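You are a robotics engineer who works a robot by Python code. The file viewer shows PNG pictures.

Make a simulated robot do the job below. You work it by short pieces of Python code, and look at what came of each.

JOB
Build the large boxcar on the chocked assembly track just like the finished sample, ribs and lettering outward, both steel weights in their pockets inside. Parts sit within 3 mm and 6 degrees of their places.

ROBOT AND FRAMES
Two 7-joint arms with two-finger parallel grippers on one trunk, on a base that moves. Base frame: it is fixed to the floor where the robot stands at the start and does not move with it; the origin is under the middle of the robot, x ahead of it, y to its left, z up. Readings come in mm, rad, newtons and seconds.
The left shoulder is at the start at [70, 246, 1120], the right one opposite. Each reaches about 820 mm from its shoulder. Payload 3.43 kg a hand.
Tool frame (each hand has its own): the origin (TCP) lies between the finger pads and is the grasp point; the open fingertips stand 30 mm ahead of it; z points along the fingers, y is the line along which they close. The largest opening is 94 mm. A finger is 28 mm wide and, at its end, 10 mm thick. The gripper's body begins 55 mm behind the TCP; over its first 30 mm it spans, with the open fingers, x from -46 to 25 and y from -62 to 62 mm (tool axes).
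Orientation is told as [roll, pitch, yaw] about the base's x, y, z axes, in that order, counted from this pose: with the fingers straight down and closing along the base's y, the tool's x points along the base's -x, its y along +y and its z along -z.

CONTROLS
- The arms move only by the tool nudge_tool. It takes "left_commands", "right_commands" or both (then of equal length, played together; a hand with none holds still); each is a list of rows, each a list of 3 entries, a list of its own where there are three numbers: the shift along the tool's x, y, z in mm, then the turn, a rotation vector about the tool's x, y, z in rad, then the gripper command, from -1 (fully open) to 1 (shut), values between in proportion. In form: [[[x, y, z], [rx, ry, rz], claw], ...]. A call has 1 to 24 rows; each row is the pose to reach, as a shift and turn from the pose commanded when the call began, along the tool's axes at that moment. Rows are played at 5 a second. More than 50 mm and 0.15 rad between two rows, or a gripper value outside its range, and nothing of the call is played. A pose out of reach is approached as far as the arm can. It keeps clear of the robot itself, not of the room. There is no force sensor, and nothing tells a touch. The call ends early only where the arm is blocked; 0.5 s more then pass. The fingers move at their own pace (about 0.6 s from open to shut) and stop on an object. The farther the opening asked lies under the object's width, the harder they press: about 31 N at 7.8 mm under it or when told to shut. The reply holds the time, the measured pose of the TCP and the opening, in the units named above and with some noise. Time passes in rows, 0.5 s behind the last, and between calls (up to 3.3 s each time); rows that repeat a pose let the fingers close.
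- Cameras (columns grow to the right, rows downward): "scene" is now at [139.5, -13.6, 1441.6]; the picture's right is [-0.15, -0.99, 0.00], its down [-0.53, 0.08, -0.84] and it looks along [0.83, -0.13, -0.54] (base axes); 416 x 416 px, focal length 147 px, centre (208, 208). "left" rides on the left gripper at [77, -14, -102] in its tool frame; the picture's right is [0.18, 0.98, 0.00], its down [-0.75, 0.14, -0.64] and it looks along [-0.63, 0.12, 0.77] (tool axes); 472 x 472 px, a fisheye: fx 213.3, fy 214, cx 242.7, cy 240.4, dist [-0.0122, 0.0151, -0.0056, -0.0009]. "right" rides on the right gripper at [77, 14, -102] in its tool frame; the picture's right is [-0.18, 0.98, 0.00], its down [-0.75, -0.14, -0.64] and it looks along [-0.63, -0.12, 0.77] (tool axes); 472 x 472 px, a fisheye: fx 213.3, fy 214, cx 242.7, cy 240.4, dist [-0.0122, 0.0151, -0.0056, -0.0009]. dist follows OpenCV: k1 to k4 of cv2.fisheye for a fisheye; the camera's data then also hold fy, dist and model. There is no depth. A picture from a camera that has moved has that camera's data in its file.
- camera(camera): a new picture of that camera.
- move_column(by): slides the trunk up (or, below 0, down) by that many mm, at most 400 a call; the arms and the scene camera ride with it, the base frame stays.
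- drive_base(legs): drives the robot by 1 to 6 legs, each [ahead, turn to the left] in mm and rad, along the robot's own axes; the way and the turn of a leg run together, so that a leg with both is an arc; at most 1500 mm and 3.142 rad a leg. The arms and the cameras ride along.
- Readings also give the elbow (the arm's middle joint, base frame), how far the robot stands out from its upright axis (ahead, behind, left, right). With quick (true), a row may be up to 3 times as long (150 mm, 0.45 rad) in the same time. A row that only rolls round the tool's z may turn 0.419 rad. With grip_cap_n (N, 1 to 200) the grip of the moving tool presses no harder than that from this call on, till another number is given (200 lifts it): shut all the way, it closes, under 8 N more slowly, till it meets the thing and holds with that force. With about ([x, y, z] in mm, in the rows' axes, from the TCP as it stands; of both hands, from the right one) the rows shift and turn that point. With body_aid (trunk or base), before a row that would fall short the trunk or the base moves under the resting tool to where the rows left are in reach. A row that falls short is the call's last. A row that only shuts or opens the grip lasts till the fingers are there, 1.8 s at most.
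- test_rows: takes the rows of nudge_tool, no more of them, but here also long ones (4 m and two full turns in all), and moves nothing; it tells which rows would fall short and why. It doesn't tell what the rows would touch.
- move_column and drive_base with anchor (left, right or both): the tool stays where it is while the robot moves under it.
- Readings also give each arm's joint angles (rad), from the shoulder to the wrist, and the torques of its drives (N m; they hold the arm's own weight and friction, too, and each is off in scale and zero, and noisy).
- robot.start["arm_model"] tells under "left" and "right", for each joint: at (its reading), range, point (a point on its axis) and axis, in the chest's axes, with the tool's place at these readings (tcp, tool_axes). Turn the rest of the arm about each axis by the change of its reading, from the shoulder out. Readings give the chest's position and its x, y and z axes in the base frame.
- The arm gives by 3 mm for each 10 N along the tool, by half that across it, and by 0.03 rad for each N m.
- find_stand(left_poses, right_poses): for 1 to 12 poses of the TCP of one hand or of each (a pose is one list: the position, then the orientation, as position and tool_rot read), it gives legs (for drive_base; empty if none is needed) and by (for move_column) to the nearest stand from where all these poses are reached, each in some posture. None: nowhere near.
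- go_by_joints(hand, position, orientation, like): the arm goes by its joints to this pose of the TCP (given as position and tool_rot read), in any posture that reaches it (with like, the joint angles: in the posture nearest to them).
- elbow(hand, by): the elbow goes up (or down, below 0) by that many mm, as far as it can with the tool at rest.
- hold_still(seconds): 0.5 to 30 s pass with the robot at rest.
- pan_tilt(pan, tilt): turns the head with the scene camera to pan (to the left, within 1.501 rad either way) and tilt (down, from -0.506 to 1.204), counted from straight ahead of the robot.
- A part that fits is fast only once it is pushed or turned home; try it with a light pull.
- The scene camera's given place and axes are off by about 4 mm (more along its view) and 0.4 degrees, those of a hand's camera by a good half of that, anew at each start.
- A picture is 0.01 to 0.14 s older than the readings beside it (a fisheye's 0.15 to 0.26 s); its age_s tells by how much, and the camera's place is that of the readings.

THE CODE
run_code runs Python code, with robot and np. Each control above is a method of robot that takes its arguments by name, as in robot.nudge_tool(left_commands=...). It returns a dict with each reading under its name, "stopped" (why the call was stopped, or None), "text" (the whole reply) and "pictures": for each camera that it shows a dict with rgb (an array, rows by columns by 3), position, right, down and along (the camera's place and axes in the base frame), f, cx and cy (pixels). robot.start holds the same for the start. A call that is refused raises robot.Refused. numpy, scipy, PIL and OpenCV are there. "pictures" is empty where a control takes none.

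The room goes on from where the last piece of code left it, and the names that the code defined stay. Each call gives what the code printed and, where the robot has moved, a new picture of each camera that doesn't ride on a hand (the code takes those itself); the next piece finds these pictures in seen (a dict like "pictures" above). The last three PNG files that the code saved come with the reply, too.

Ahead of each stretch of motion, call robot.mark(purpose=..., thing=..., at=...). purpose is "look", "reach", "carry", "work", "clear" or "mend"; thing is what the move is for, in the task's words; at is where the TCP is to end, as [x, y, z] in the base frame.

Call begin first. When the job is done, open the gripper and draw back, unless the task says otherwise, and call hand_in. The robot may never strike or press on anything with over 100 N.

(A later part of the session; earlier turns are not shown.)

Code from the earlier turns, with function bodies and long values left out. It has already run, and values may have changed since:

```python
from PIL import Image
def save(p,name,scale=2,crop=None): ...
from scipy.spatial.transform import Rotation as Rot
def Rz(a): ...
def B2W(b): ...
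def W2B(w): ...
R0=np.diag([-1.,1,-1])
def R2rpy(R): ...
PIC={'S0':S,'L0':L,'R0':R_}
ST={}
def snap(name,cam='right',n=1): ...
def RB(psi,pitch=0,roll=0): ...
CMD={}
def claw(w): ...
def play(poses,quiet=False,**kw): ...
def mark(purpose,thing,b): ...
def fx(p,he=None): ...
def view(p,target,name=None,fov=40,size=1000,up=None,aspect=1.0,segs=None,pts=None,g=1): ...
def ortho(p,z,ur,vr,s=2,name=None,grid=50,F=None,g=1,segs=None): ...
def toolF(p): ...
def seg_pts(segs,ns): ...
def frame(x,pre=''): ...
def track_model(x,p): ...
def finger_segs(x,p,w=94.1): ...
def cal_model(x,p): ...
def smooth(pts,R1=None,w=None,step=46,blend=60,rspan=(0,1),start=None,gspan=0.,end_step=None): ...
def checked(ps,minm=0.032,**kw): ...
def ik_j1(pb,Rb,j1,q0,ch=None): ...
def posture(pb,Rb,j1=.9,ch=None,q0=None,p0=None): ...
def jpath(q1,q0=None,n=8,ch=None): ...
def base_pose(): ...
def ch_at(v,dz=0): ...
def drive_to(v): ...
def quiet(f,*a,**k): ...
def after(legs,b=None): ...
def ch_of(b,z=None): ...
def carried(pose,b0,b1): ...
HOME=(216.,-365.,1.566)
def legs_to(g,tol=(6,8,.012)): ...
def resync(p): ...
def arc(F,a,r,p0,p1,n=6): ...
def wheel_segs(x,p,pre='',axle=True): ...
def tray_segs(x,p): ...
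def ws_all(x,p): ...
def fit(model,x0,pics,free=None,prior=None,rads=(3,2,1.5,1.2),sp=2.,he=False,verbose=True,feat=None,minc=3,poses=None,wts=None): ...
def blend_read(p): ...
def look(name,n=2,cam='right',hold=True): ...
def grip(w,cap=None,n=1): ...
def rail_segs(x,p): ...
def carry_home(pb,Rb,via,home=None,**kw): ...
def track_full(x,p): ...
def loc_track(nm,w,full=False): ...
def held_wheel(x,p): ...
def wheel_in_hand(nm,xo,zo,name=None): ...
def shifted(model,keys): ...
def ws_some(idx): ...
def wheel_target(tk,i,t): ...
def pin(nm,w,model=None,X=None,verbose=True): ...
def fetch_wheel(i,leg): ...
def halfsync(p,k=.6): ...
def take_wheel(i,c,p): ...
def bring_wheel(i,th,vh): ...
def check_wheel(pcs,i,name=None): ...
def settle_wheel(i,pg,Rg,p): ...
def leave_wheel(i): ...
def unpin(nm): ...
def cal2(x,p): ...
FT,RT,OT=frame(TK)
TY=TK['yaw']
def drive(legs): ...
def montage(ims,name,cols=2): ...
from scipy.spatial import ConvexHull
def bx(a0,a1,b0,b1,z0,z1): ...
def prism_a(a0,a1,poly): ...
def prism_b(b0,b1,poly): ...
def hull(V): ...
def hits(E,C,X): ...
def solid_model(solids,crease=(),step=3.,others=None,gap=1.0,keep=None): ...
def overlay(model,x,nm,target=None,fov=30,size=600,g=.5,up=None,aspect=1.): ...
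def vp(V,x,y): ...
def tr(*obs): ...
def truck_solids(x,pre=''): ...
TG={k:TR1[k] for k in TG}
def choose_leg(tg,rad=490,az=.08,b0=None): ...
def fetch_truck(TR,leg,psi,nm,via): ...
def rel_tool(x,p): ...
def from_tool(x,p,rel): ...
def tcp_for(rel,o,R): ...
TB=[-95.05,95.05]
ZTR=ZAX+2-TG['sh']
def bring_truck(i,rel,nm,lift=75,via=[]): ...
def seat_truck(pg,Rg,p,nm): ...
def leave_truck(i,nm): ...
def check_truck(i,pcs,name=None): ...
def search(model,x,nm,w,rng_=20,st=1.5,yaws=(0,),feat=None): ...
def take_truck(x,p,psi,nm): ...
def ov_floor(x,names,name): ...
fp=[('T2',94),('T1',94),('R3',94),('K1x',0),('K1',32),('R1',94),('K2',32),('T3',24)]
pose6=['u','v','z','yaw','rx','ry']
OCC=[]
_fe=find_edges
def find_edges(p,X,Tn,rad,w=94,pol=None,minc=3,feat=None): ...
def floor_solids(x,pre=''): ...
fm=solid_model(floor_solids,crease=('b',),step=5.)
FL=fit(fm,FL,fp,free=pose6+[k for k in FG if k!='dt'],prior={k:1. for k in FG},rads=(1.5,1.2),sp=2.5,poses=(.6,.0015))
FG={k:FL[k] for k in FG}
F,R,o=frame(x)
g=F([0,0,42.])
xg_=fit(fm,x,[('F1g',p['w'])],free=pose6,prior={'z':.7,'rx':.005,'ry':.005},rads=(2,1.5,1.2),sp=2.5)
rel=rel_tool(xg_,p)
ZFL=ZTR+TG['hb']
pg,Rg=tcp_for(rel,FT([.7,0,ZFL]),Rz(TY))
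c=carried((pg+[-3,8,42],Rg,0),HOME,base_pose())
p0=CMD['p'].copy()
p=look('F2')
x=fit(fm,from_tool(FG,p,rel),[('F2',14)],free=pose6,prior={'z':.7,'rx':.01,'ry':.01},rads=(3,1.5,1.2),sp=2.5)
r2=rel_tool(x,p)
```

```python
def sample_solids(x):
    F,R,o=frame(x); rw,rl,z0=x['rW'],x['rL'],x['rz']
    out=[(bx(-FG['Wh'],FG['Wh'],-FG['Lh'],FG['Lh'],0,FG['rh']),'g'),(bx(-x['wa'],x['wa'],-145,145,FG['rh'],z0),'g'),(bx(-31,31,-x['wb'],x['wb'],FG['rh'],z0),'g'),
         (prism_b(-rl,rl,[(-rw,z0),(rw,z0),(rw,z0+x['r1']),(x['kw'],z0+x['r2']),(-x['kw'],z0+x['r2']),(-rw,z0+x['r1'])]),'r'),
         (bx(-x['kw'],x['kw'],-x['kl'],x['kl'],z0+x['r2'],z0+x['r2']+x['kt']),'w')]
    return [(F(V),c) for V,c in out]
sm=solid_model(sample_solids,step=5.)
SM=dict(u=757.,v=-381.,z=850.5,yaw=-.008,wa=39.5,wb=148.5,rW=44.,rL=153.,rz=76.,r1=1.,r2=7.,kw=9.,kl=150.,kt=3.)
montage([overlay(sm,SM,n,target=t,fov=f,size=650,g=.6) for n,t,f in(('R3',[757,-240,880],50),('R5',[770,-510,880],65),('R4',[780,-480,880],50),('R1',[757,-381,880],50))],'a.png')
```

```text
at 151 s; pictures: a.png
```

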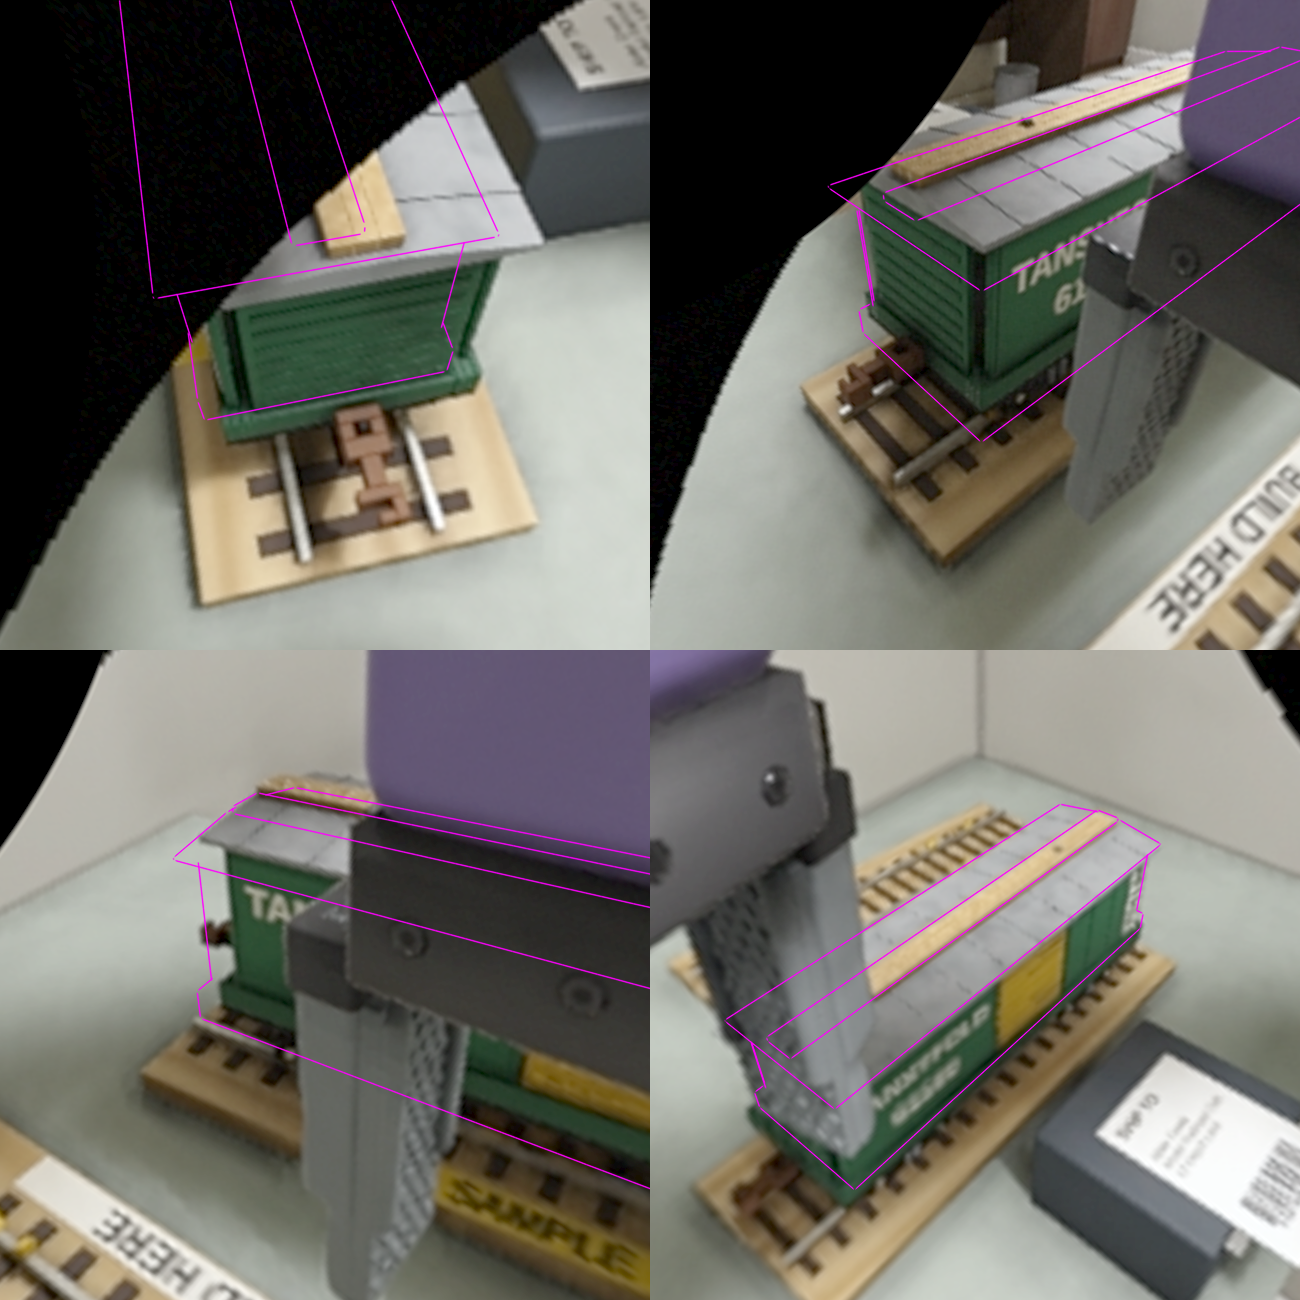

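```python
SM.update(u=749.,v=-375.,z=851.,rz=78.)
sp_=[('R3',94),('R5',94),('R4',94),('R1',94)]
SM=fit(sm,SM,sp_,free=['u','v','z','yaw','rz'],rads=(5,3,2),sp=2.5)
SM=fit(sm,SM,sp_,prior={k:2. for k in('wa','wb','rW','rL','r1','r2','kw','kl','kt')},rads=(2,1.5,1.2),sp=2.5,poses=(.8,.002))
montage([overlay(sm,SM,n,target=t,fov=f,size=650,g=.6) for n,t,f in(('R3',[750,-240,880],45),('R5',[760,-510,880],60),('R4',[780,-480,880],45),('R1',[750,-381,880],50))],'a.png')
```

```text
u=750.42(0.11) v=-373.85(0.11) z=856.04(0.25) yaw=-0.0075(0.0011) rz=77.07(0.27)
  n [86, 110, 31, 264] med|r| [0.82, 0.51, 0.15, 0.52]
u=750.61(0.60) v=-373.09(0.58) z=855.59(0.82) yaw=-0.0069(0.0024) wa=41.36(0.33) wb=150.22(0.37) rW=42.94(0.42) rL=153.33(0.56) rz=77.51(0.74) r1=1.92(0.85) r2=6.54(0.63) kw=9.31(0.36) kl=150.82(0.50) kt=4.57(0.62)
  n [75, 88, 30, 279] med|r| [0.16, 0.16, 0.19, 0.16]
[[ 0.12  0.77 -0.53  1.42 -0.18  0.09]
 [-0.1   0.23  0.11 -0.07  0.41 -0.09]
 [ 0.05  0.3  -0.3   0.5  -0.44 -0.43]
 [-0.06 -1.29  0.72 -3.99 -0.94 -1.86]]
at 151 s; pictures: a.png
```

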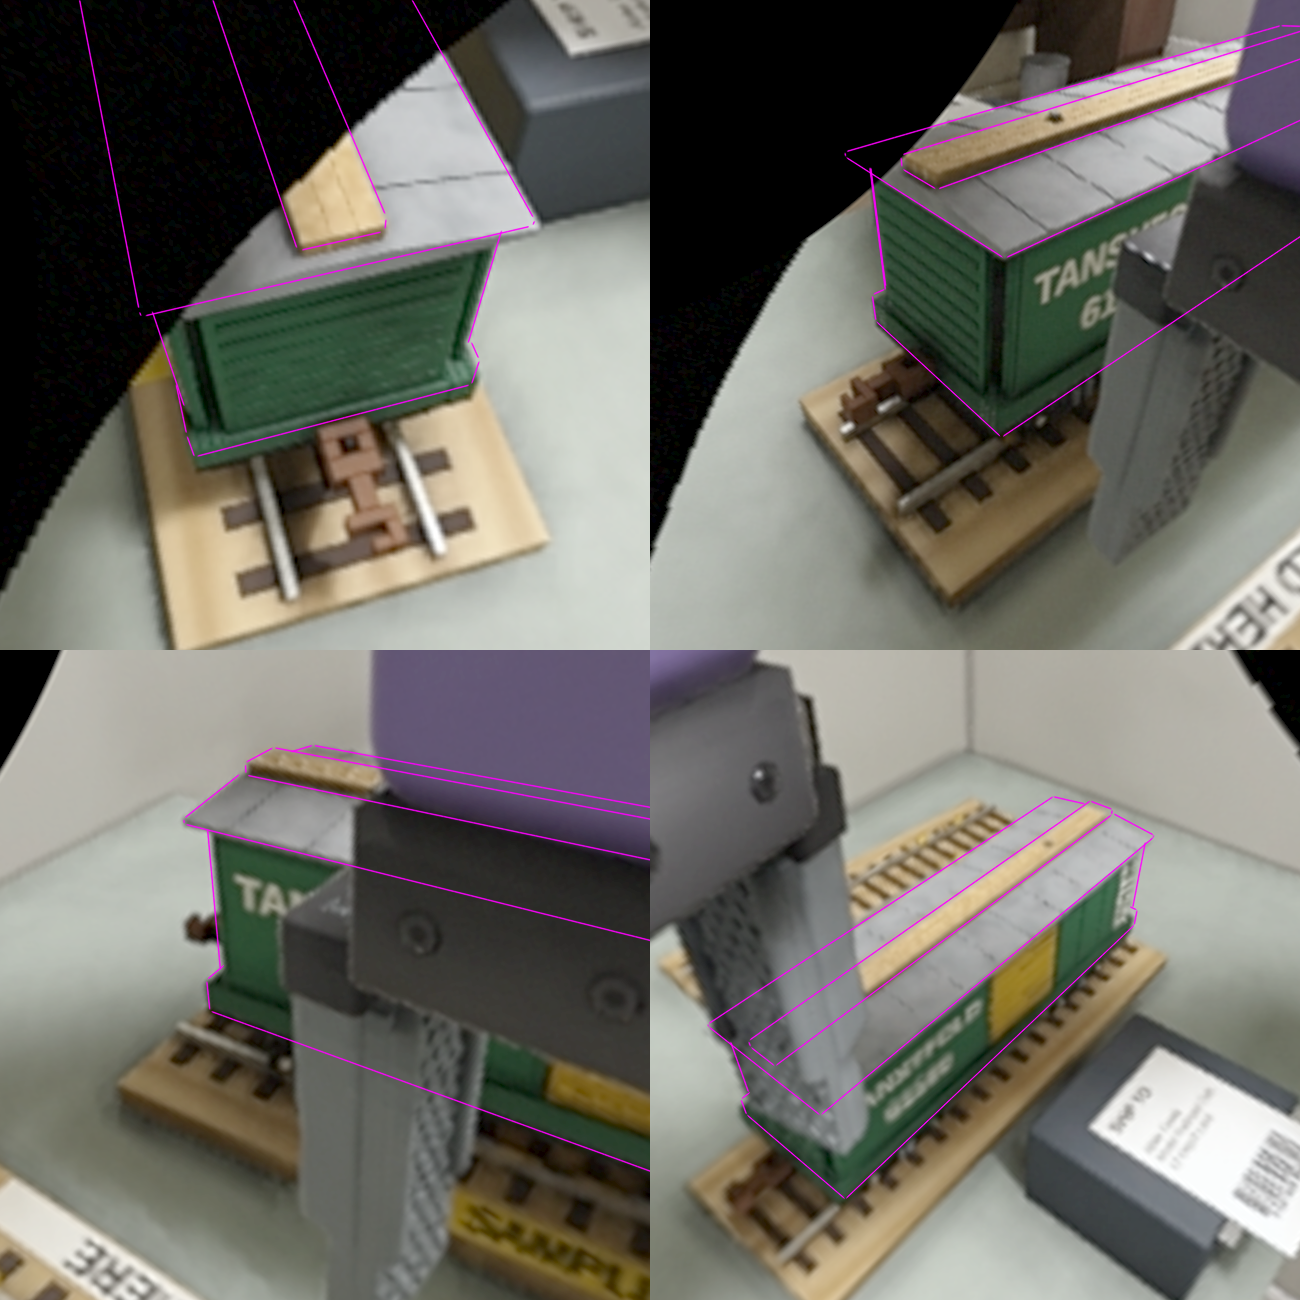

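```python
rel=((rel[0]+r2[0])/2,Rot.from_rotvec((Rot.from_matrix(rel[1]@R0.T).as_rotvec()+Rot.from_matrix(r2[1]@R0.T).as_rotvec())*[.5,.25,.5]).as_matrix()@R0)
pg,Rg=tcp_for(rel,FT([.7,0,ZFL]),Rz(TY))
drive(legs_to(np.array(HOME)))
checked(smooth([pg+[0,0,17]],Rg,step=15,end_step=8))
def floor_occ(x):
    F=frame(x)[0]; return [F(bx(-44,44,-153,153,-1,16)),F(bx(-10,10,-168,168,0,12))]
def truck_occ():
    return [FT(bx(-37,37,b-42,b+42,5,39)) for b in TB]
def floor_now(nm,rel):
    p=look(nm); OCC[:]=floor_occ(from_tool(FG,p,rel))+truck_occ(); p=pin(nm,14); OCC.clear()
    x=fit(fm,from_tool(FG,p,rel),[(nm,14)],free=pose6,prior={'z':.5,'rx':.005,'ry':.003},rads=(2,1.5,1.2),sp=2.5)
    r=rel_tool(x,p); print('in tool',r[0],Rot.from_matrix(r[1]@R0.T).as_rotvec()*1000)
    F=frame(x)[0]; print('holes in track frame',[RT.T@(F([0,b,0])-OT) for b in(-94.7,94.7)])
    return x,p
x,p=floor_now('F3',rel)
montage([view(p,FT([-20,b,40]),None,50,650,up=[1,0,0],g=.5) for b in(95,-95)],'a.png'); save(PIC['F3'],'b.png',2)
```

```text
base [216.75, -362.552, 1.572] planned [217.254, -364.293, 1.566] legs [[-68.726, -0.624]] tcp [ 933.64 -459.59  933.1 ]
t 154.5 tcp [ 935.99 -473.69  909.6 ] err [-0.97 -1.42 -0.01] rot err(mrad) [ 1.85  4.95 -6.88] open 13.5 q [ 0.69  2.24  0.9   1.36  0.04 -0.84  0.05] chest [ 216.47 -362.09 1220.9 ]
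F3 tcp [ 935.4  -473.21  910.11] rpy [  5.02  10.6  -90.92] off cmd [-1.55 -0.94  0.5 ] [ 3.01  6.45 -6.81] blend [ 0.52 -0.7   0.09] w 13.5
u=934.96(0.09) v=-472.79(0.22) z=812.57(0.29) yaw=-0.0817(0.0012)
  n [146] med|r| [0.08]
u=934.32(0.08) v=-473.02(0.12) z=867.79(0.12) yaw=-0.0921(0.0008) rx=0.0028(0.0013) ry=0.0051(0.0022)
  n [409] med|r| [0.2]
in tool [ 0.91 -0.47 42.04] [ 2.25 -5.46 -1.15]
holes in track frame [array([ -1.65, -95.34,  55.25]), array([-0.12, 94.06, 55.78])]
at 155 s; pictures: scene, a.png, b.png
```

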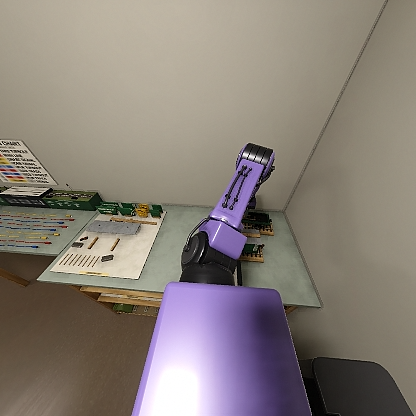

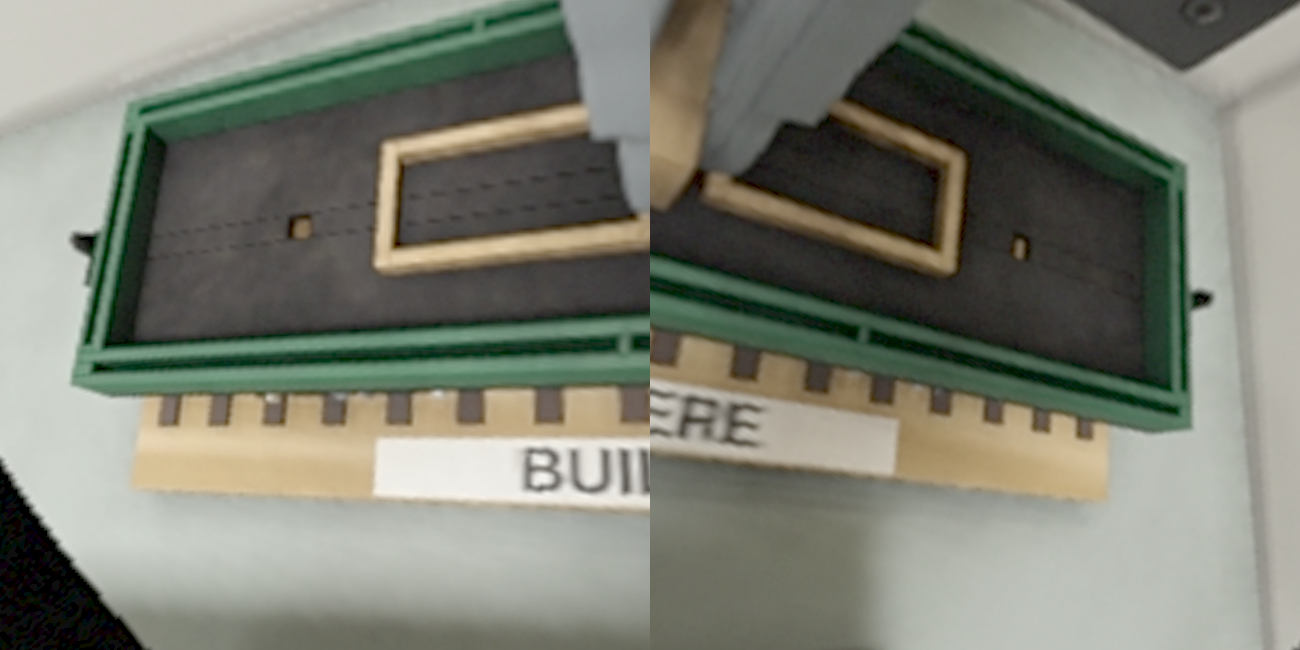

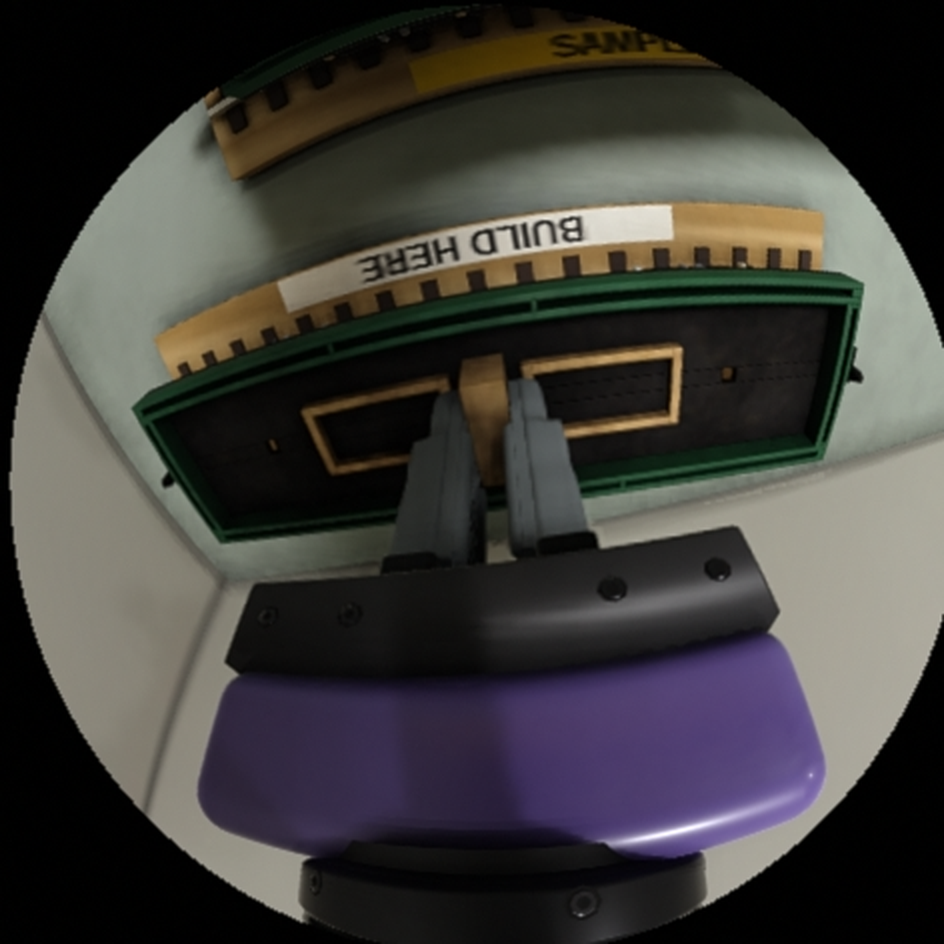

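```python
rel=rel_tool(x,p); pg,Rg=tcp_for(rel,FT([.8,0,ZFL]),Rz(TY-.003))
halfsync(p,.8); play([(pg+[0,0,12],Rg,1.),(pg+[0,0,8.5],Rg,1.)])
x,p=floor_now('F4',rel)
montage([view(p,FT([-10,b,40]),None,35,600,up=[1,0,0],g=.45) for b in(95,-95)],'a.png')
```

```text
t 155.7 tcp [ 938.61 -473.03  901.2 ] err [ 1.38 -0.79  0.2 ] rot err(mrad) [ 4.24  5.18 -2.88] open 13.5 q [ 0.71  2.21  0.88  1.34  0.05 -0.84  0.05] chest [ 216.68 -362.16 1220.9 ]
F4 tcp [ 938.29 -473.41  901.47] rpy [  5.23  10.36 -90.88] off cmd [ 1.07 -1.17  0.47] [ 3.41  4.62 -2.76] blend [0.24 0.26 0.33] w 13.5
u=935.72(0.09) v=-473.12(0.22) z=812.30(0.27) yaw=-0.0820(0.0012)
  n [147] med|r| [0.08]
u=936.48(0.08) v=-472.87(0.12) z=859.41(0.12) yaw=-0.0917(0.0007) rx=0.0030(0.0013) ry=0.0039(0.0022)
  n [411] med|r| [0.2]
in tool [ 0.9  -0.46 42.04] [ 2.24 -6.43 -1.22]
holes in track frame [array([  0.52, -95.01,  46.85]), array([ 1.98, 94.38, 47.41])]
at 156 s; pictures: scene, a.png
```

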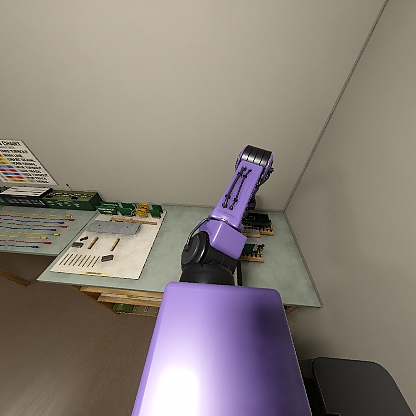

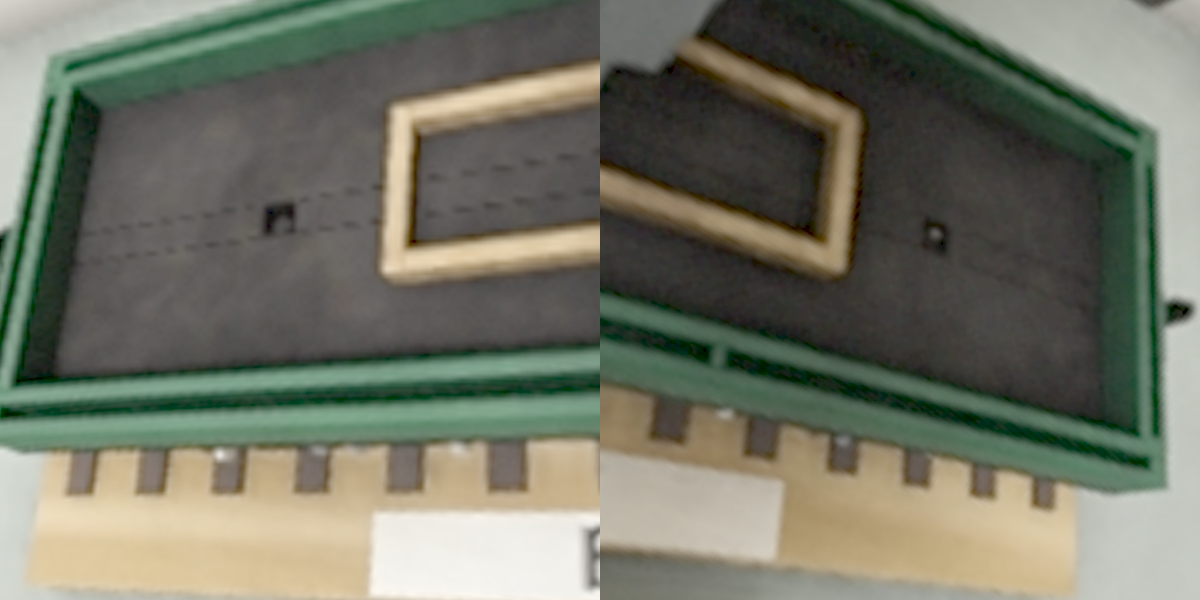

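```python
halfsync(p,.5); play([(pg+[0,0,z],Rg,1.) for z in(6,3,.5)])
x,p=floor_now('F5',rel); print(ST['right_joint torques'])
montage([view(p,FT([-10,b,40]),None,35,600,up=[1,0,0],g=.45) for b in(95,-95)],'a.png')
```

```text
t 157.3 tcp [ 936.48 -473.61  894.1 ] err [-0.75 -1.36  1.1 ] rot err(mrad) [-4.81 -6.05 -4.84] open 13.5 q [ 0.72  2.2   0.86  1.35  0.04 -0.81  0.04] chest [ 216.29 -362.23 1220.9 ]
F5 tcp [ 936.23 -472.99  894.14] rpy [  1.48   3.81 -89.82] off cmd [-0.99 -0.75  1.15] [-0.91 -1.57 -1.66] blend [ 0.44 -0.58  0.46] w 13.5
u=934.79(0.09) v=-472.77(0.22) z=812.92(0.27) yaw=-0.0810(0.0012)
  n [140] med|r| [0.07]
u=935.65(0.08) v=-472.92(0.12) z=851.42(0.12) yaw=-0.0915(0.0008) rx=-0.0007(0.0013) ry=-0.0027(0.0022)
  n [410] med|r| [0.19]
in tool [ 0.87 -0.41 42.09] [ 2.17 -6.48 -1.25]
holes in track frame [array([ -0.29, -95.13,  39.2 ]), array([ 1.14, 94.26, 39.07])]
[-5.97, 16.11, 0.84, -3.55, 0.05, 0.03, 0.02]
at 158 s; pictures: scene, a.png
```

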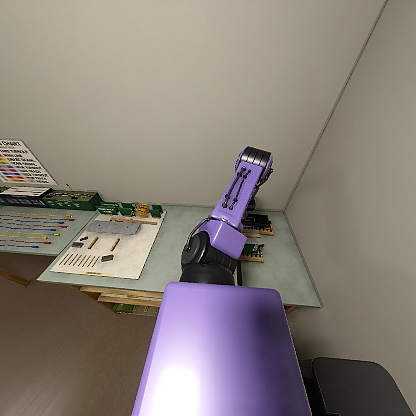

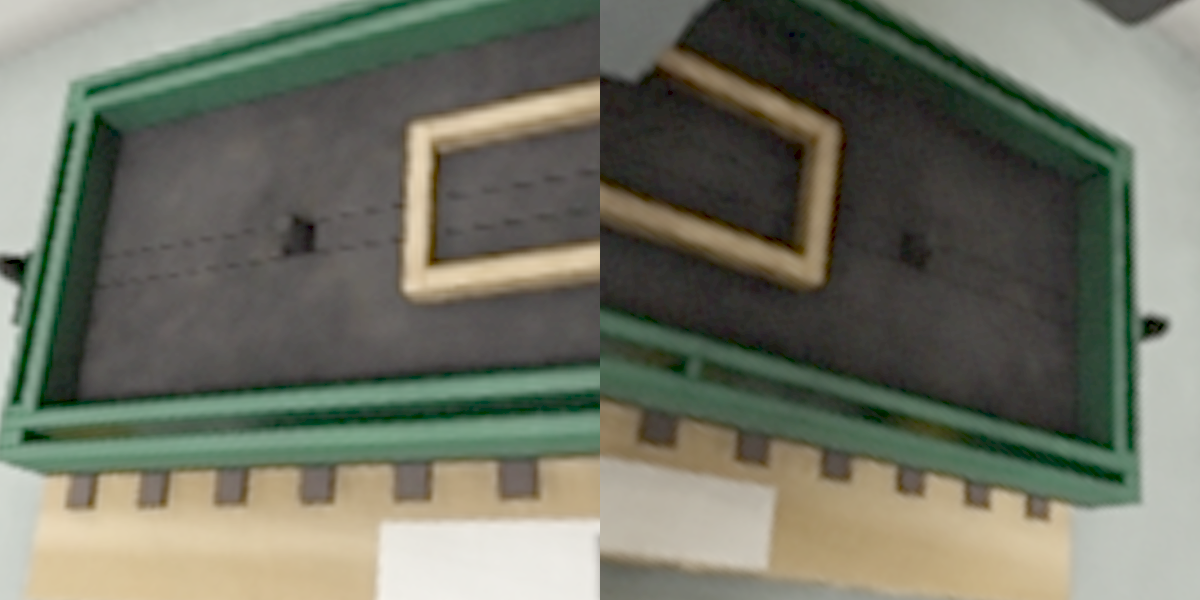

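```python
mark('work','floor',CMD['p']-[0,0,2.5])
play([(CMD['p']-[0,0,2.5],CMD['R'],1.)]); print(ST['right_joint torques'])
x,p=floor_now('F6',rel)
```

```text
t 158.4 tcp [ 936.58 -473.59  894.  ] err [-0.65 -1.35  3.5 ] rot err(mrad) [-2.82 -6.23 -4.85] open 13.5 q [ 0.73  2.2   0.86  1.34  0.04 -0.81  0.04] chest [ 215.38 -361.67 1220.5 ]
[-4.56, 13.17, 0.21, -2.65, 0.08, -0.15, 0.04]
F6 tcp [ 936.17 -472.98  894.08] rpy [  1.38   2.97 -90.1 ] off cmd [-1.06 -0.74  3.58] [-1.08 -2.4  -1.95] blend [ 0.41 -0.61  0.42] w 13.5
u=934.74(0.09) v=-472.75(0.21) z=812.92(0.27) yaw=-0.0812(0.0010)
  n [152] med|r| [0.08]
u=935.66(0.08) v=-472.93(0.13) z=851.38(0.12) yaw=-0.0915(0.0008) rx=-0.0006(0.0013) ry=-0.0034(0.0022)
  n [409] med|r| [0.2]
in tool [ 0.88 -0.4  42.06] [ 1.99 -6.36 -1.38]
holes in track frame [array([ -0.27, -95.14,  39.16]), array([ 1.15, 94.26, 39.04])]
at 159 s; pictures: scene
```

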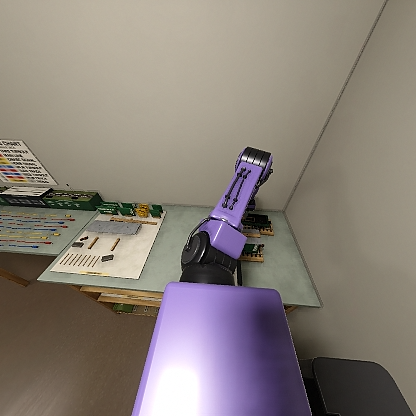

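```python
p0=CMD['p']+[0,0,3]; mark('clear','floor',p0+[0,40,50]); st=(p0,CMD['R'],claw(36))
checked([(p0,CMD['R'],1.),st,st]+smooth([p0+[0,0,30],p0+[0,40,50]],step=25,blend=10,start=st))
def floor_pose(pcs,x=None,pinit=True):
    x=x or CAR
    return fit(fm,x,pcs,free=pose6,prior={'z':1,'rx':.004,'ry':.004},rads=(2,1.5,1.2),sp=2.5)
CAR=dict(x,rx=0.,ry=0.)
look('F7'); OCC[:]=floor_occ(CAR)+truck_occ(); pin('F7',36); OCC.clear()
CAR=floor_pose([('F7',36)]); print(RT.T@(frame(CAR)[2]-OT))
def box_solids(x): return [(frame(x)[0](bx(-x['ha'],x['ha'],-x['hb'],x['hb'],0,x['h'])),'s')]
wm=solid_model(box_solids,step=4.)
W1=dict(u=640.,v=245.,z=806.8,yaw=.33,ha=11.5,hb=24.,h=14.); W2=dict(W1,u=703.,v=457.,yaw=-.03)
W1=search(wm,W1,'F1',34,9,yaws=(-.06,0,.06)); W2=search(wm,W2,'T3',24,9,yaws=(-.06,0,.06))
W1=fit(wm,W1,[('F1',34),('T2',94),('T3',24),('W1',22),('W3',22),('R1',94)],free=['u','v','yaw','ha','hb','h'],rads=(3,2,1.2),poses=(.6,.0015))
W2.update({k:W1[k] for k in('ha','hb','h')})
W2=fit(wm,W2,[('T2',94),('T3',24),('W1',22),('W2',22),('R1',94),('G1',3)],free=['u','v','yaw','ha','hb','h'],rads=(3,2,1.2),poses=(.6,.0015))
montage([overlay(wm,W1,'F1',fov=30,size=500,up=[1,0,0]),overlay(wm,W1,'W1',fov=25,size=500),overlay(wm,W2,'T3',fov=20,size=500),overlay(wm,W2,'W1',fov=22,size=500)],'a.png')
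```

```text
t 160.9 tcp [ 936.31 -431.72  942.6 ] err [-0.92  0.53 -0.9 ] rot err(mrad) [-4.99 -8.04 -4.85] open 36.6 q [ 0.51  2.3   1.09  1.48  0.02 -0.84  0.15] chest [ 216.87 -362.63 1220.2 ]
F7 tcp [ 936.49 -431.72  943.  ] rpy [  2.06  -0.47 -89.85] off cmd [-0.74  0.53 -0.49] [-0.71 -5.89 -1.7 ] blend [-0.09  0.02  0.2 ] w 36.6
u=936.28(0.11) v=-472.40(0.21) z=812.42(0.34) yaw=-0.0808(0.0013)
  n [156] med|r| [0.06]
u=935.36(0.09) v=-472.69(0.11) z=851.66(0.18) yaw=-0.0913(0.0009) rx=-0.0001(0.0015) ry=-0.0017(0.0030)
  n [487] med|r| [0.16]
[ 0.12 -0.22 39.38]
search [161.83   4.5    0.     0.  ]
search [131.85   4.5    0.     0.06]
u=644.43(0.33) v=244.48(0.36) yaw=0.3203(0.0050) ha=11.89(0.09) hb=24.67(0.17) h=14.17(0.43)
  n [56, 51, 37, 56, 55, 56] med|r| [0.17, 0.14, 0.05, 0.09, 0.09, 0.13]
[[ 0.3  -0.46 -0.05 -0.58 -0.35 -0.07]
 [ 0.01  0.01 -0.12  0.11  0.02 -0.01]
 [ 0.25  0.19 -0.02  0.22 -0.23  0.26]
 [ 0.07  0.3  -0.    0.24 -0.08  0.22]
 [-0.35 -0.21 -0.04 -0.06  0.39 -0.6 ]
 [-0.27  0.17  0.13  0.69  0.54  0.74]]
u=708.38(0.55) v=456.42(0.45) yaw=0.0223(0.0133) ha=11.80(0.32) hb=24.81(0.26) h=13.60(0.60)
  n [25, 35, 29, 13, 50, 0] med|r| [0.08, 0.09, 0.08, 0.23, 0.08, None]
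[[-0.01 -0.12 -0.1  -0.24  0.1  -0.11]
 [ 0.21 -0.16 -0.   -0.16 -0.21 -0.34]
 [ 0.03  0.08  0.1   0.15 -0.12  0.07]
 [-0.06  0.05 -0.04  0.05  0.09  0.08]
 [-0.16  0.16  0.18  1.03  0.19  0.77]
 [-0.   -0.   -0.   -0.    0.    0.  ]]
at 161 s; pictures: scene, a.png
```

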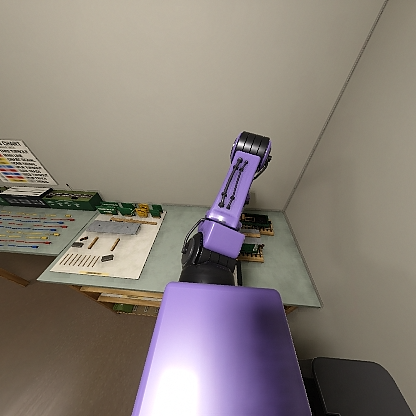

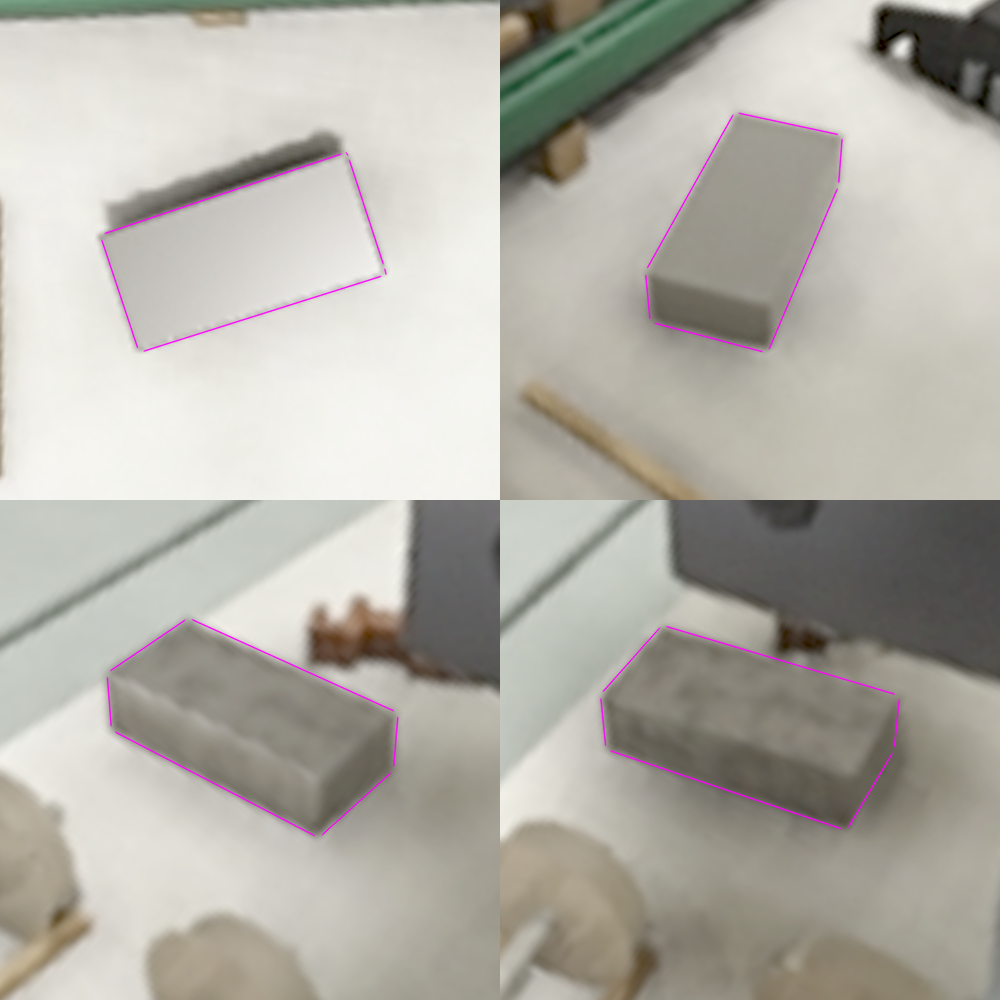

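```python
WD=dict(ha=11.9,hb=24.8,h=14.); W1.update(WD); W2.update(WD)
def fetch(thing,g,Rg,w,nm,model,x,hover=32,via=[],leg=None,rng_=12,fov=45,feat=None,free=('u','v','z','yaw'),**kw):
    mark('reach',thing,g)
    if leg!=0: drive([leg or choose_leg(g)])
    checked(smooth(via+[g+[0,0,hover]],Rg,w=w,rspan=(0,.9),end_step=15,blend=40,**kw))
    p=look(nm); x=search(model,x,nm,w,rng_,yaws=(-.05,0,.05),feat=feat)
    x=fit(model,x,[(nm,w)],free=list(free),prior={'z':.7},rads=(2.5,1.5,1.2),sp=1.5,feat=feat)
    Image.fromarray(overlay(model,x,nm,fov=fov,size=750,up=-p['Rt'][:,0],g=.7)['rgb']).save('a.png')
    return x,p
g=np.array([W1['u'],W1['v'],W1['z']+36.8])
x,p=fetch('steel weight',g,RB(W1['yaw']+np.pi/2),42,'H1',wm,W1,leg=choose_leg(g,470))
```

```text
leg [30.0, 0.775] radius 474 az 0.08
base [204.333, -335.478, 2.363] planned [205.824, -335.355, 2.348] legs [[30.0, 0.775]] tcp [760.55 126.64 942.5 ]
t 166.7 tcp [644.02 243.52 872.8 ] err [-0.4  -0.96 -2.8 ] rot err(mrad) [ 2.54 -4.42  5.94] open 41.8 q [ 0.55  2.07  1.4   1.49 -0.5  -0.76 -0.41] chest [ 204.13 -334.9  1219.1 ]
H1 tcp [644.2  243.48 874.32] rpy [  -4.94    1.58 1895.23] off cmd [-0.23 -1.   -1.28] [ 0.06 -5.18  4.18] blend [-0.14 -0.15 -1.02] w 41.8
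search [148.53  -1.5    1.5    0.  ]
u=642.91(0.13) v=245.83(0.31) z=806.91(0.54) yaw=0.3118(0.0072)
  n [77] med|r| [0.25]
at 167 s; pictures: scene, a.png
```

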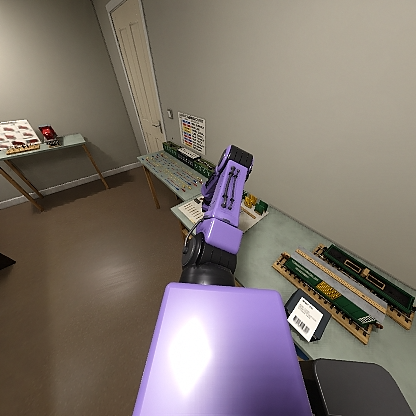

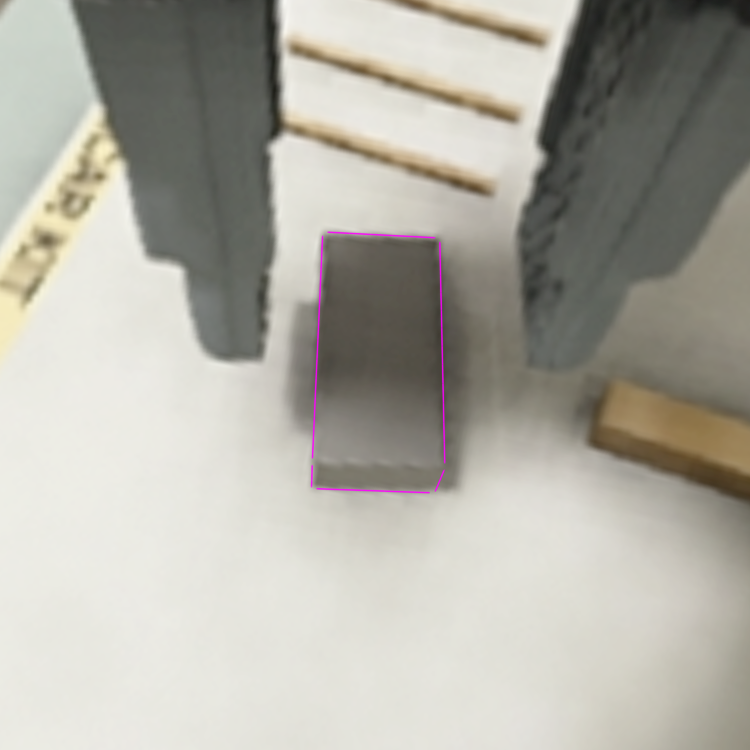

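```python
def take(model,x,p,g,Rg,nm,free=('u','v','z','yaw'),cap=None,fov=45,feat=None,pre=18,zprior=.5,n=3):
    halfsync(p); kw={} if cap is None else {'grip_cap_n':cap}
    pts=[g+[0,0,pre],g] if CMD['p'][2]-g[2]>pre+4 else [g]
    checked(smooth(pts,Rg,step=15,end_step=7,rspan=(0,.5),blend=6)+[(g,Rg,1.)]*n,**kw)
    p=look(nm,hold=False); x=fit(model,x,[(nm,p['w'])],free=list(free),prior={'z':zprior},rads=(2.5,1.5,1.2),sp=1.5,feat=feat)
    rel=rel_tool(x,p); print('in tool',rel[0]); print(rel[1]*1000)
    Image.fromarray(overlay(model,x,nm,fov=fov,size=700,up=-p['Rt'][:,0],g=.7)['rgb']).save('a.png')
    return rel,x
rel,x=take(wm,x,p,np.array([x['u'],x['v'],x['z']+36.8]),RB(x['yaw']+np.pi/2),'H1g')
```

```text
t 169.1 tcp [642.41 245.78 843.4 ] err [-0.49 -0.05 -0.31] rot err(mrad) [ 0.91 -6.02  5.36] open 23.6 q [ 0.57  1.98  1.35  1.44 -0.49 -0.71 -0.43] chest [ 204.2 -335.3 1219.1]
H1g tcp [642.25 245.56 844.27] rpy [  -4.54    1.62 1887.27] off cmd [-0.65 -0.27  0.56] [-0.14 -4.82  4.63] blend [ 0.16  0.22 -0.27] w 23.6
u=642.38(0.53) v=245.87(0.32) z=807.01(0.42) yaw=0.3260(0.0270)
  n [32] med|r| [0.13]
in tool [-0.32 -0.05 37.26]
[[  -9.5  -999.95    1.62]
 [-999.94    9.49   -4.54]
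 [   4.53   -1.66 -999.99]]
at 169 s; pictures: scene, a.png
```

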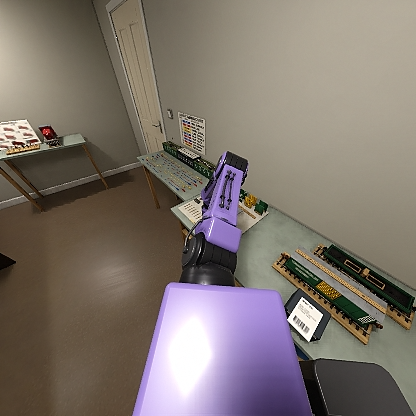

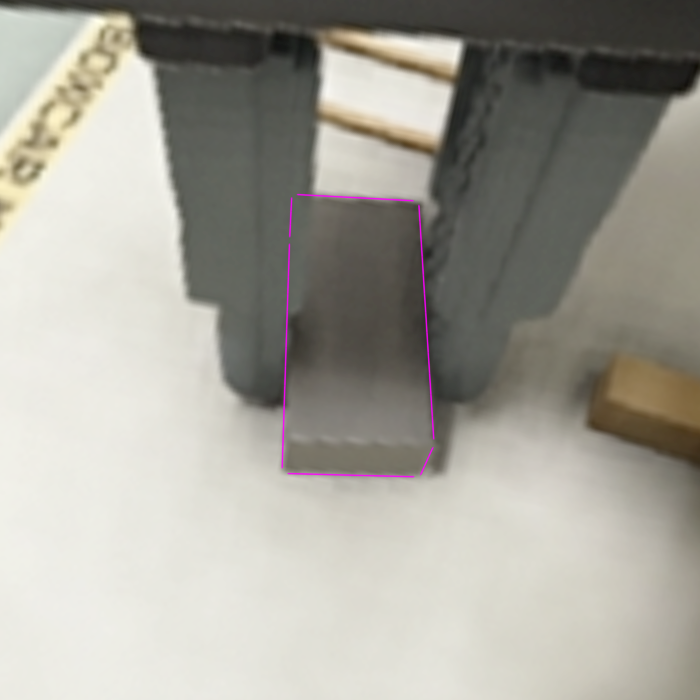

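```python
CAR.update(rx=0.,ry=0.); FC,RC,OC=frame(CAR); CY=CAR['yaw']
def pincar(nm,w,occ=(),model=None,X=None,verbose=True):
    X=X or CAR; OCC[:]=list(occ)
    y=fit(model or fm,dict(X),[(nm,w)],free=['u','v','z','yaw'],prior={'z':1.5,'yaw':.006},rads=(3,1.5,1.2),sp=2.5,verbose=verbose); OCC.clear()
    p=PIC[nm]; Q=Rz(X['yaw']-y['yaw']); o1=np.array([y['u'],y['v'],y['z']]); o0=np.array([X['u'],X['v'],X['z']])
    p['position']=B2W(o0+Q@(W2B(p['position'])-o1))
    for k in('right','down','along'): p[k]=Q@p[k]
    return fx(nm)
def togo(pg,Rg,p):
    print('to go (car frame)',RC.T@(pg-p['pt']),'turn',RC.T@Rot.from_matrix(Rg@p['Rt'].T).as_rotvec()*1000)
WREL=np.array([[0,-1,0],[-1,0,0],[0,0,-1.]])
def weight_look(nm,rel,pg,Rg,more=[]):
    p=look(nm); occ=[frame(from_tool(WD,p,rel))[0](bx(-13,13,-26,26,-1,15))]+more; p=pincar(nm,p['w'],occ)
    x=fit(wm,from_tool(WD,p,rel),[(nm,24)],free=['u','v','z'],prior={'z':.3},rads=(2,1.2),sp=1.5); print('in tool',rel_tool(x,p)[0]); togo(pg,Rg,p)
    p['name']=nm; sg=[s[:2] for s in fm(CAR,dict(p,x0=dict(CAR)))]+[s[:2]+((0,255,255),) for s in wm(x,dict(p,x0=dict(x)))]
    view(p,pg+[0,-10,-35],'a.png',50,800,up=[0,1,0],g=.6,segs=sg); return p
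def bring_weight(b,rel,nm,more=[]):
    pg,Rg=tcp_for(rel,FC([0,b,4.5]),RC); mark('carry','steel weight',pg)
    carry_home([pg[0]-2,pg[1]+8,938],Rg,[CMD['p']+[0,0,85]],rspan=(.2,1),blend=40)
    checked(smooth([pg+[0,0,10]],Rg,end_step=8))
    return pg,Rg,weight_look(nm,rel,pg,Rg,more)
rel=(np.array([-.3,0,37.2]),WREL)
pg,Rg,p=bring_weight(-41.8,rel,'H1p')
```

```text
carry pose [804.48  75.6  938.  ] [0.   0.   2.28]
t 171.1 tcp [805.35  73.22 936.6 ] err [ 0.87 -2.38 -1.4 ] rot err(mrad) [ 3.47 -0.99  1.29] open 23.6 q [ 0.92  2.45  0.96  1.39 -0.35 -0.97 -1.29] chest [ 204.15 -335.   1218.8 ]
base [217.675, -365.538, 1.549] planned [216.456, -364.663, 1.566] legs [[-32.977, -0.796]] tcp [ 925.9  -520.21  937.6 ]
t 174.9 tcp [ 930.61 -514.62  902.4 ] err [-0.92 -0.   -0.96] rot err(mrad) [ 2.17  1.81 -0.53] open 23.6 q [ 0.99  2.38  0.89  1.33 -0.37 -0.93 -1.32] chest [ 217.79 -365.62 1220.4 ]
H1p tcp [ 930.69 -513.97  903.22] rpy [   1.88   -2.17 1478.74] off cmd [-0.84  0.65 -0.14] [ 2.33  1.67 -0.79] blend [-0.1  -0.55 -0.32] w 23.6
u=934.98(0.18) v=-471.62(0.10) z=852.29(0.19) yaw=-0.0906(0.0017)
  n [134] med|r| [0.17]
u=931.61(0.27) v=-514.84(0.24) z=865.49(0.29)
  n [28] med|r| [0.39]
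in tool [-0.16 -0.62 37.11]
to go (car frame) [ 0.44  0.46 -9.23] turn [-2.17 -1.87  1.48]
at 175 s; pictures: scene, a.png
```

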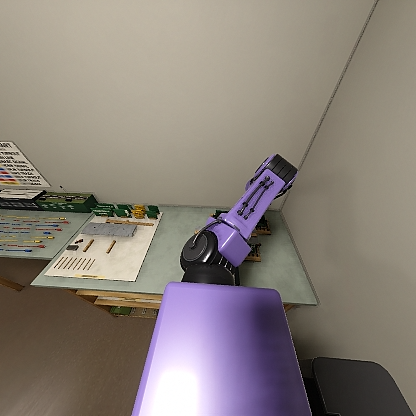

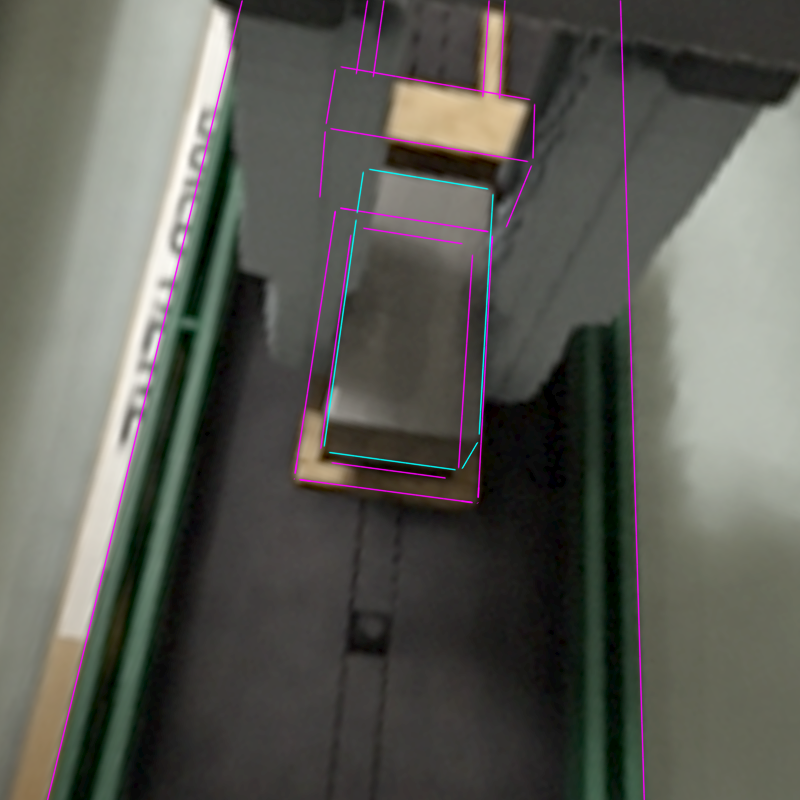

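```python
halfsync(p,.6); play([(pg+[0,0,z],Rg,1.) for z in(6,3,0)])
p=weight_look('H1c',rel,pg,Rg); print(ST['right_joint torques'])
```

```text
t 176.3 tcp [ 931.24 -512.98  893.9 ] err [-0.29  1.63  0.54] rot err(mrad) [ 4.17  1.63 -0.53] open 23.6 q [ 1.02  2.36  0.87  1.31 -0.38 -0.91 -1.32] chest [ 217.79 -365.62 1220.3 ]
H1c tcp [ 930.8  -513.82  894.59] rpy [   2.11   -2.63 1478.91] off cmd [-0.72  0.8   1.22] [ 2.82  1.86 -0.62] blend [ 0.44  0.83 -0.19] w 23.6
u=934.40(0.21) v=-471.84(0.09) z=852.48(0.17) yaw=-0.0907(0.0019)
  n [112] med|r| [0.15]
u=932.33(0.38) v=-513.99(0.25) z=856.61(0.28)
  n [22] med|r| [0.19]
in tool [-0.63 -0.6  37.16]
to go (car frame) [-0.22  0.03 -0.41] turn [-2.64 -2.11  1.19]
[-7.43, 11.46, 2.85, -3.35, 0.07, -0.07, 0.0]
at 177 s; pictures: scene, a.png
```

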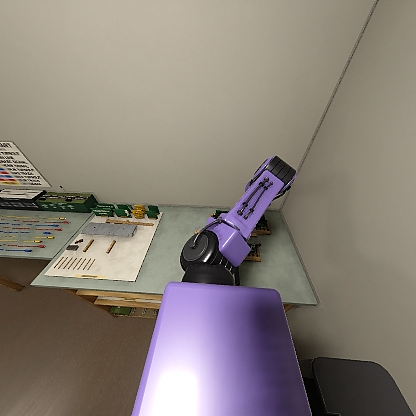

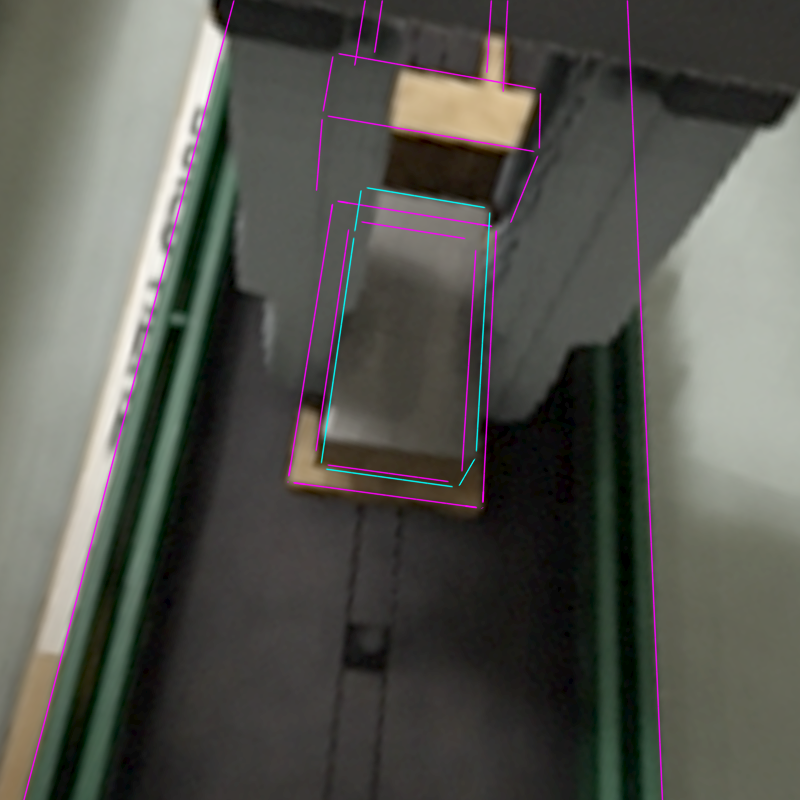

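```python
def leave(thing,w,up,end,n=2,step=25):
    p0=CMD['p'].copy(); mark('clear',thing,p0+end); st=(p0,CMD['R'],claw(w))
    checked([st]*n+smooth([p0+[0,0,up],p0+end],step=step,blend=10,start=st))
leave('steel weight',34,30,np.array([3,45,48]))
p=look('H1d'); p=pincar('H1d',34,[FC(bx(-13,13,-68,-16,4,19))])
c=FC([0,-41.8,4.5]); y=fit(wm,dict(WD,u=c[0],v=c[1],z=c[2],yaw=CY),[('H1d',34)],free=['u','v','z','yaw'],prior={'z':3},rads=(2,1.2)); print(RC.T@(frame(y)[2]-c))
V=[view(fx(n),[752,452,812],None,f,450,g=.6,up=u,pts=[[734.5,442,812],[734.5,470,812]]) for n,f,u in(('F1',16,None),('F1g',16,None),('R3',8,None),('T3',18,None),('L1',12,[1,0,0]),('F2',10,None))]
montage(V,'a.png',3); Image.fromarray(view(p,c,None,45,600,up=[0,1,0],g=.6)['rgb']).save('b.png')
```

```text
t 178.8 tcp [ 933.43 -468.35  939.9 ] err [-1.09  1.26 -1.46] rot err(mrad) [ 2.17  1.81 -0.53] open 34.6 q [ 0.81  2.4   1.06  1.46 -0.36 -0.94 -1.21] chest [ 217.36 -365.49 1220.3 ]
H1d tcp [ 933.63 -468.91  941.7 ] rpy [   2.25   -1.73 1479.32] off cmd [-0.9   0.71  0.34] [ 1.93  2.08 -0.21] blend [-0.13  0.77 -1.4 ] w 34.6
u=935.61(0.07) v=-472.12(0.15) z=851.95(0.30) yaw=-0.0901(0.0012)
  n [302] med|r| [0.31]
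u=932.03(0.16) v=-514.23(0.20) z=855.27(0.94) yaw=-0.0953(0.0087)
  n [56] med|r| [0.13]
[ 0.46  0.13 -0.9 ]
at 179 s; pictures: scene, a.png, b.png
```

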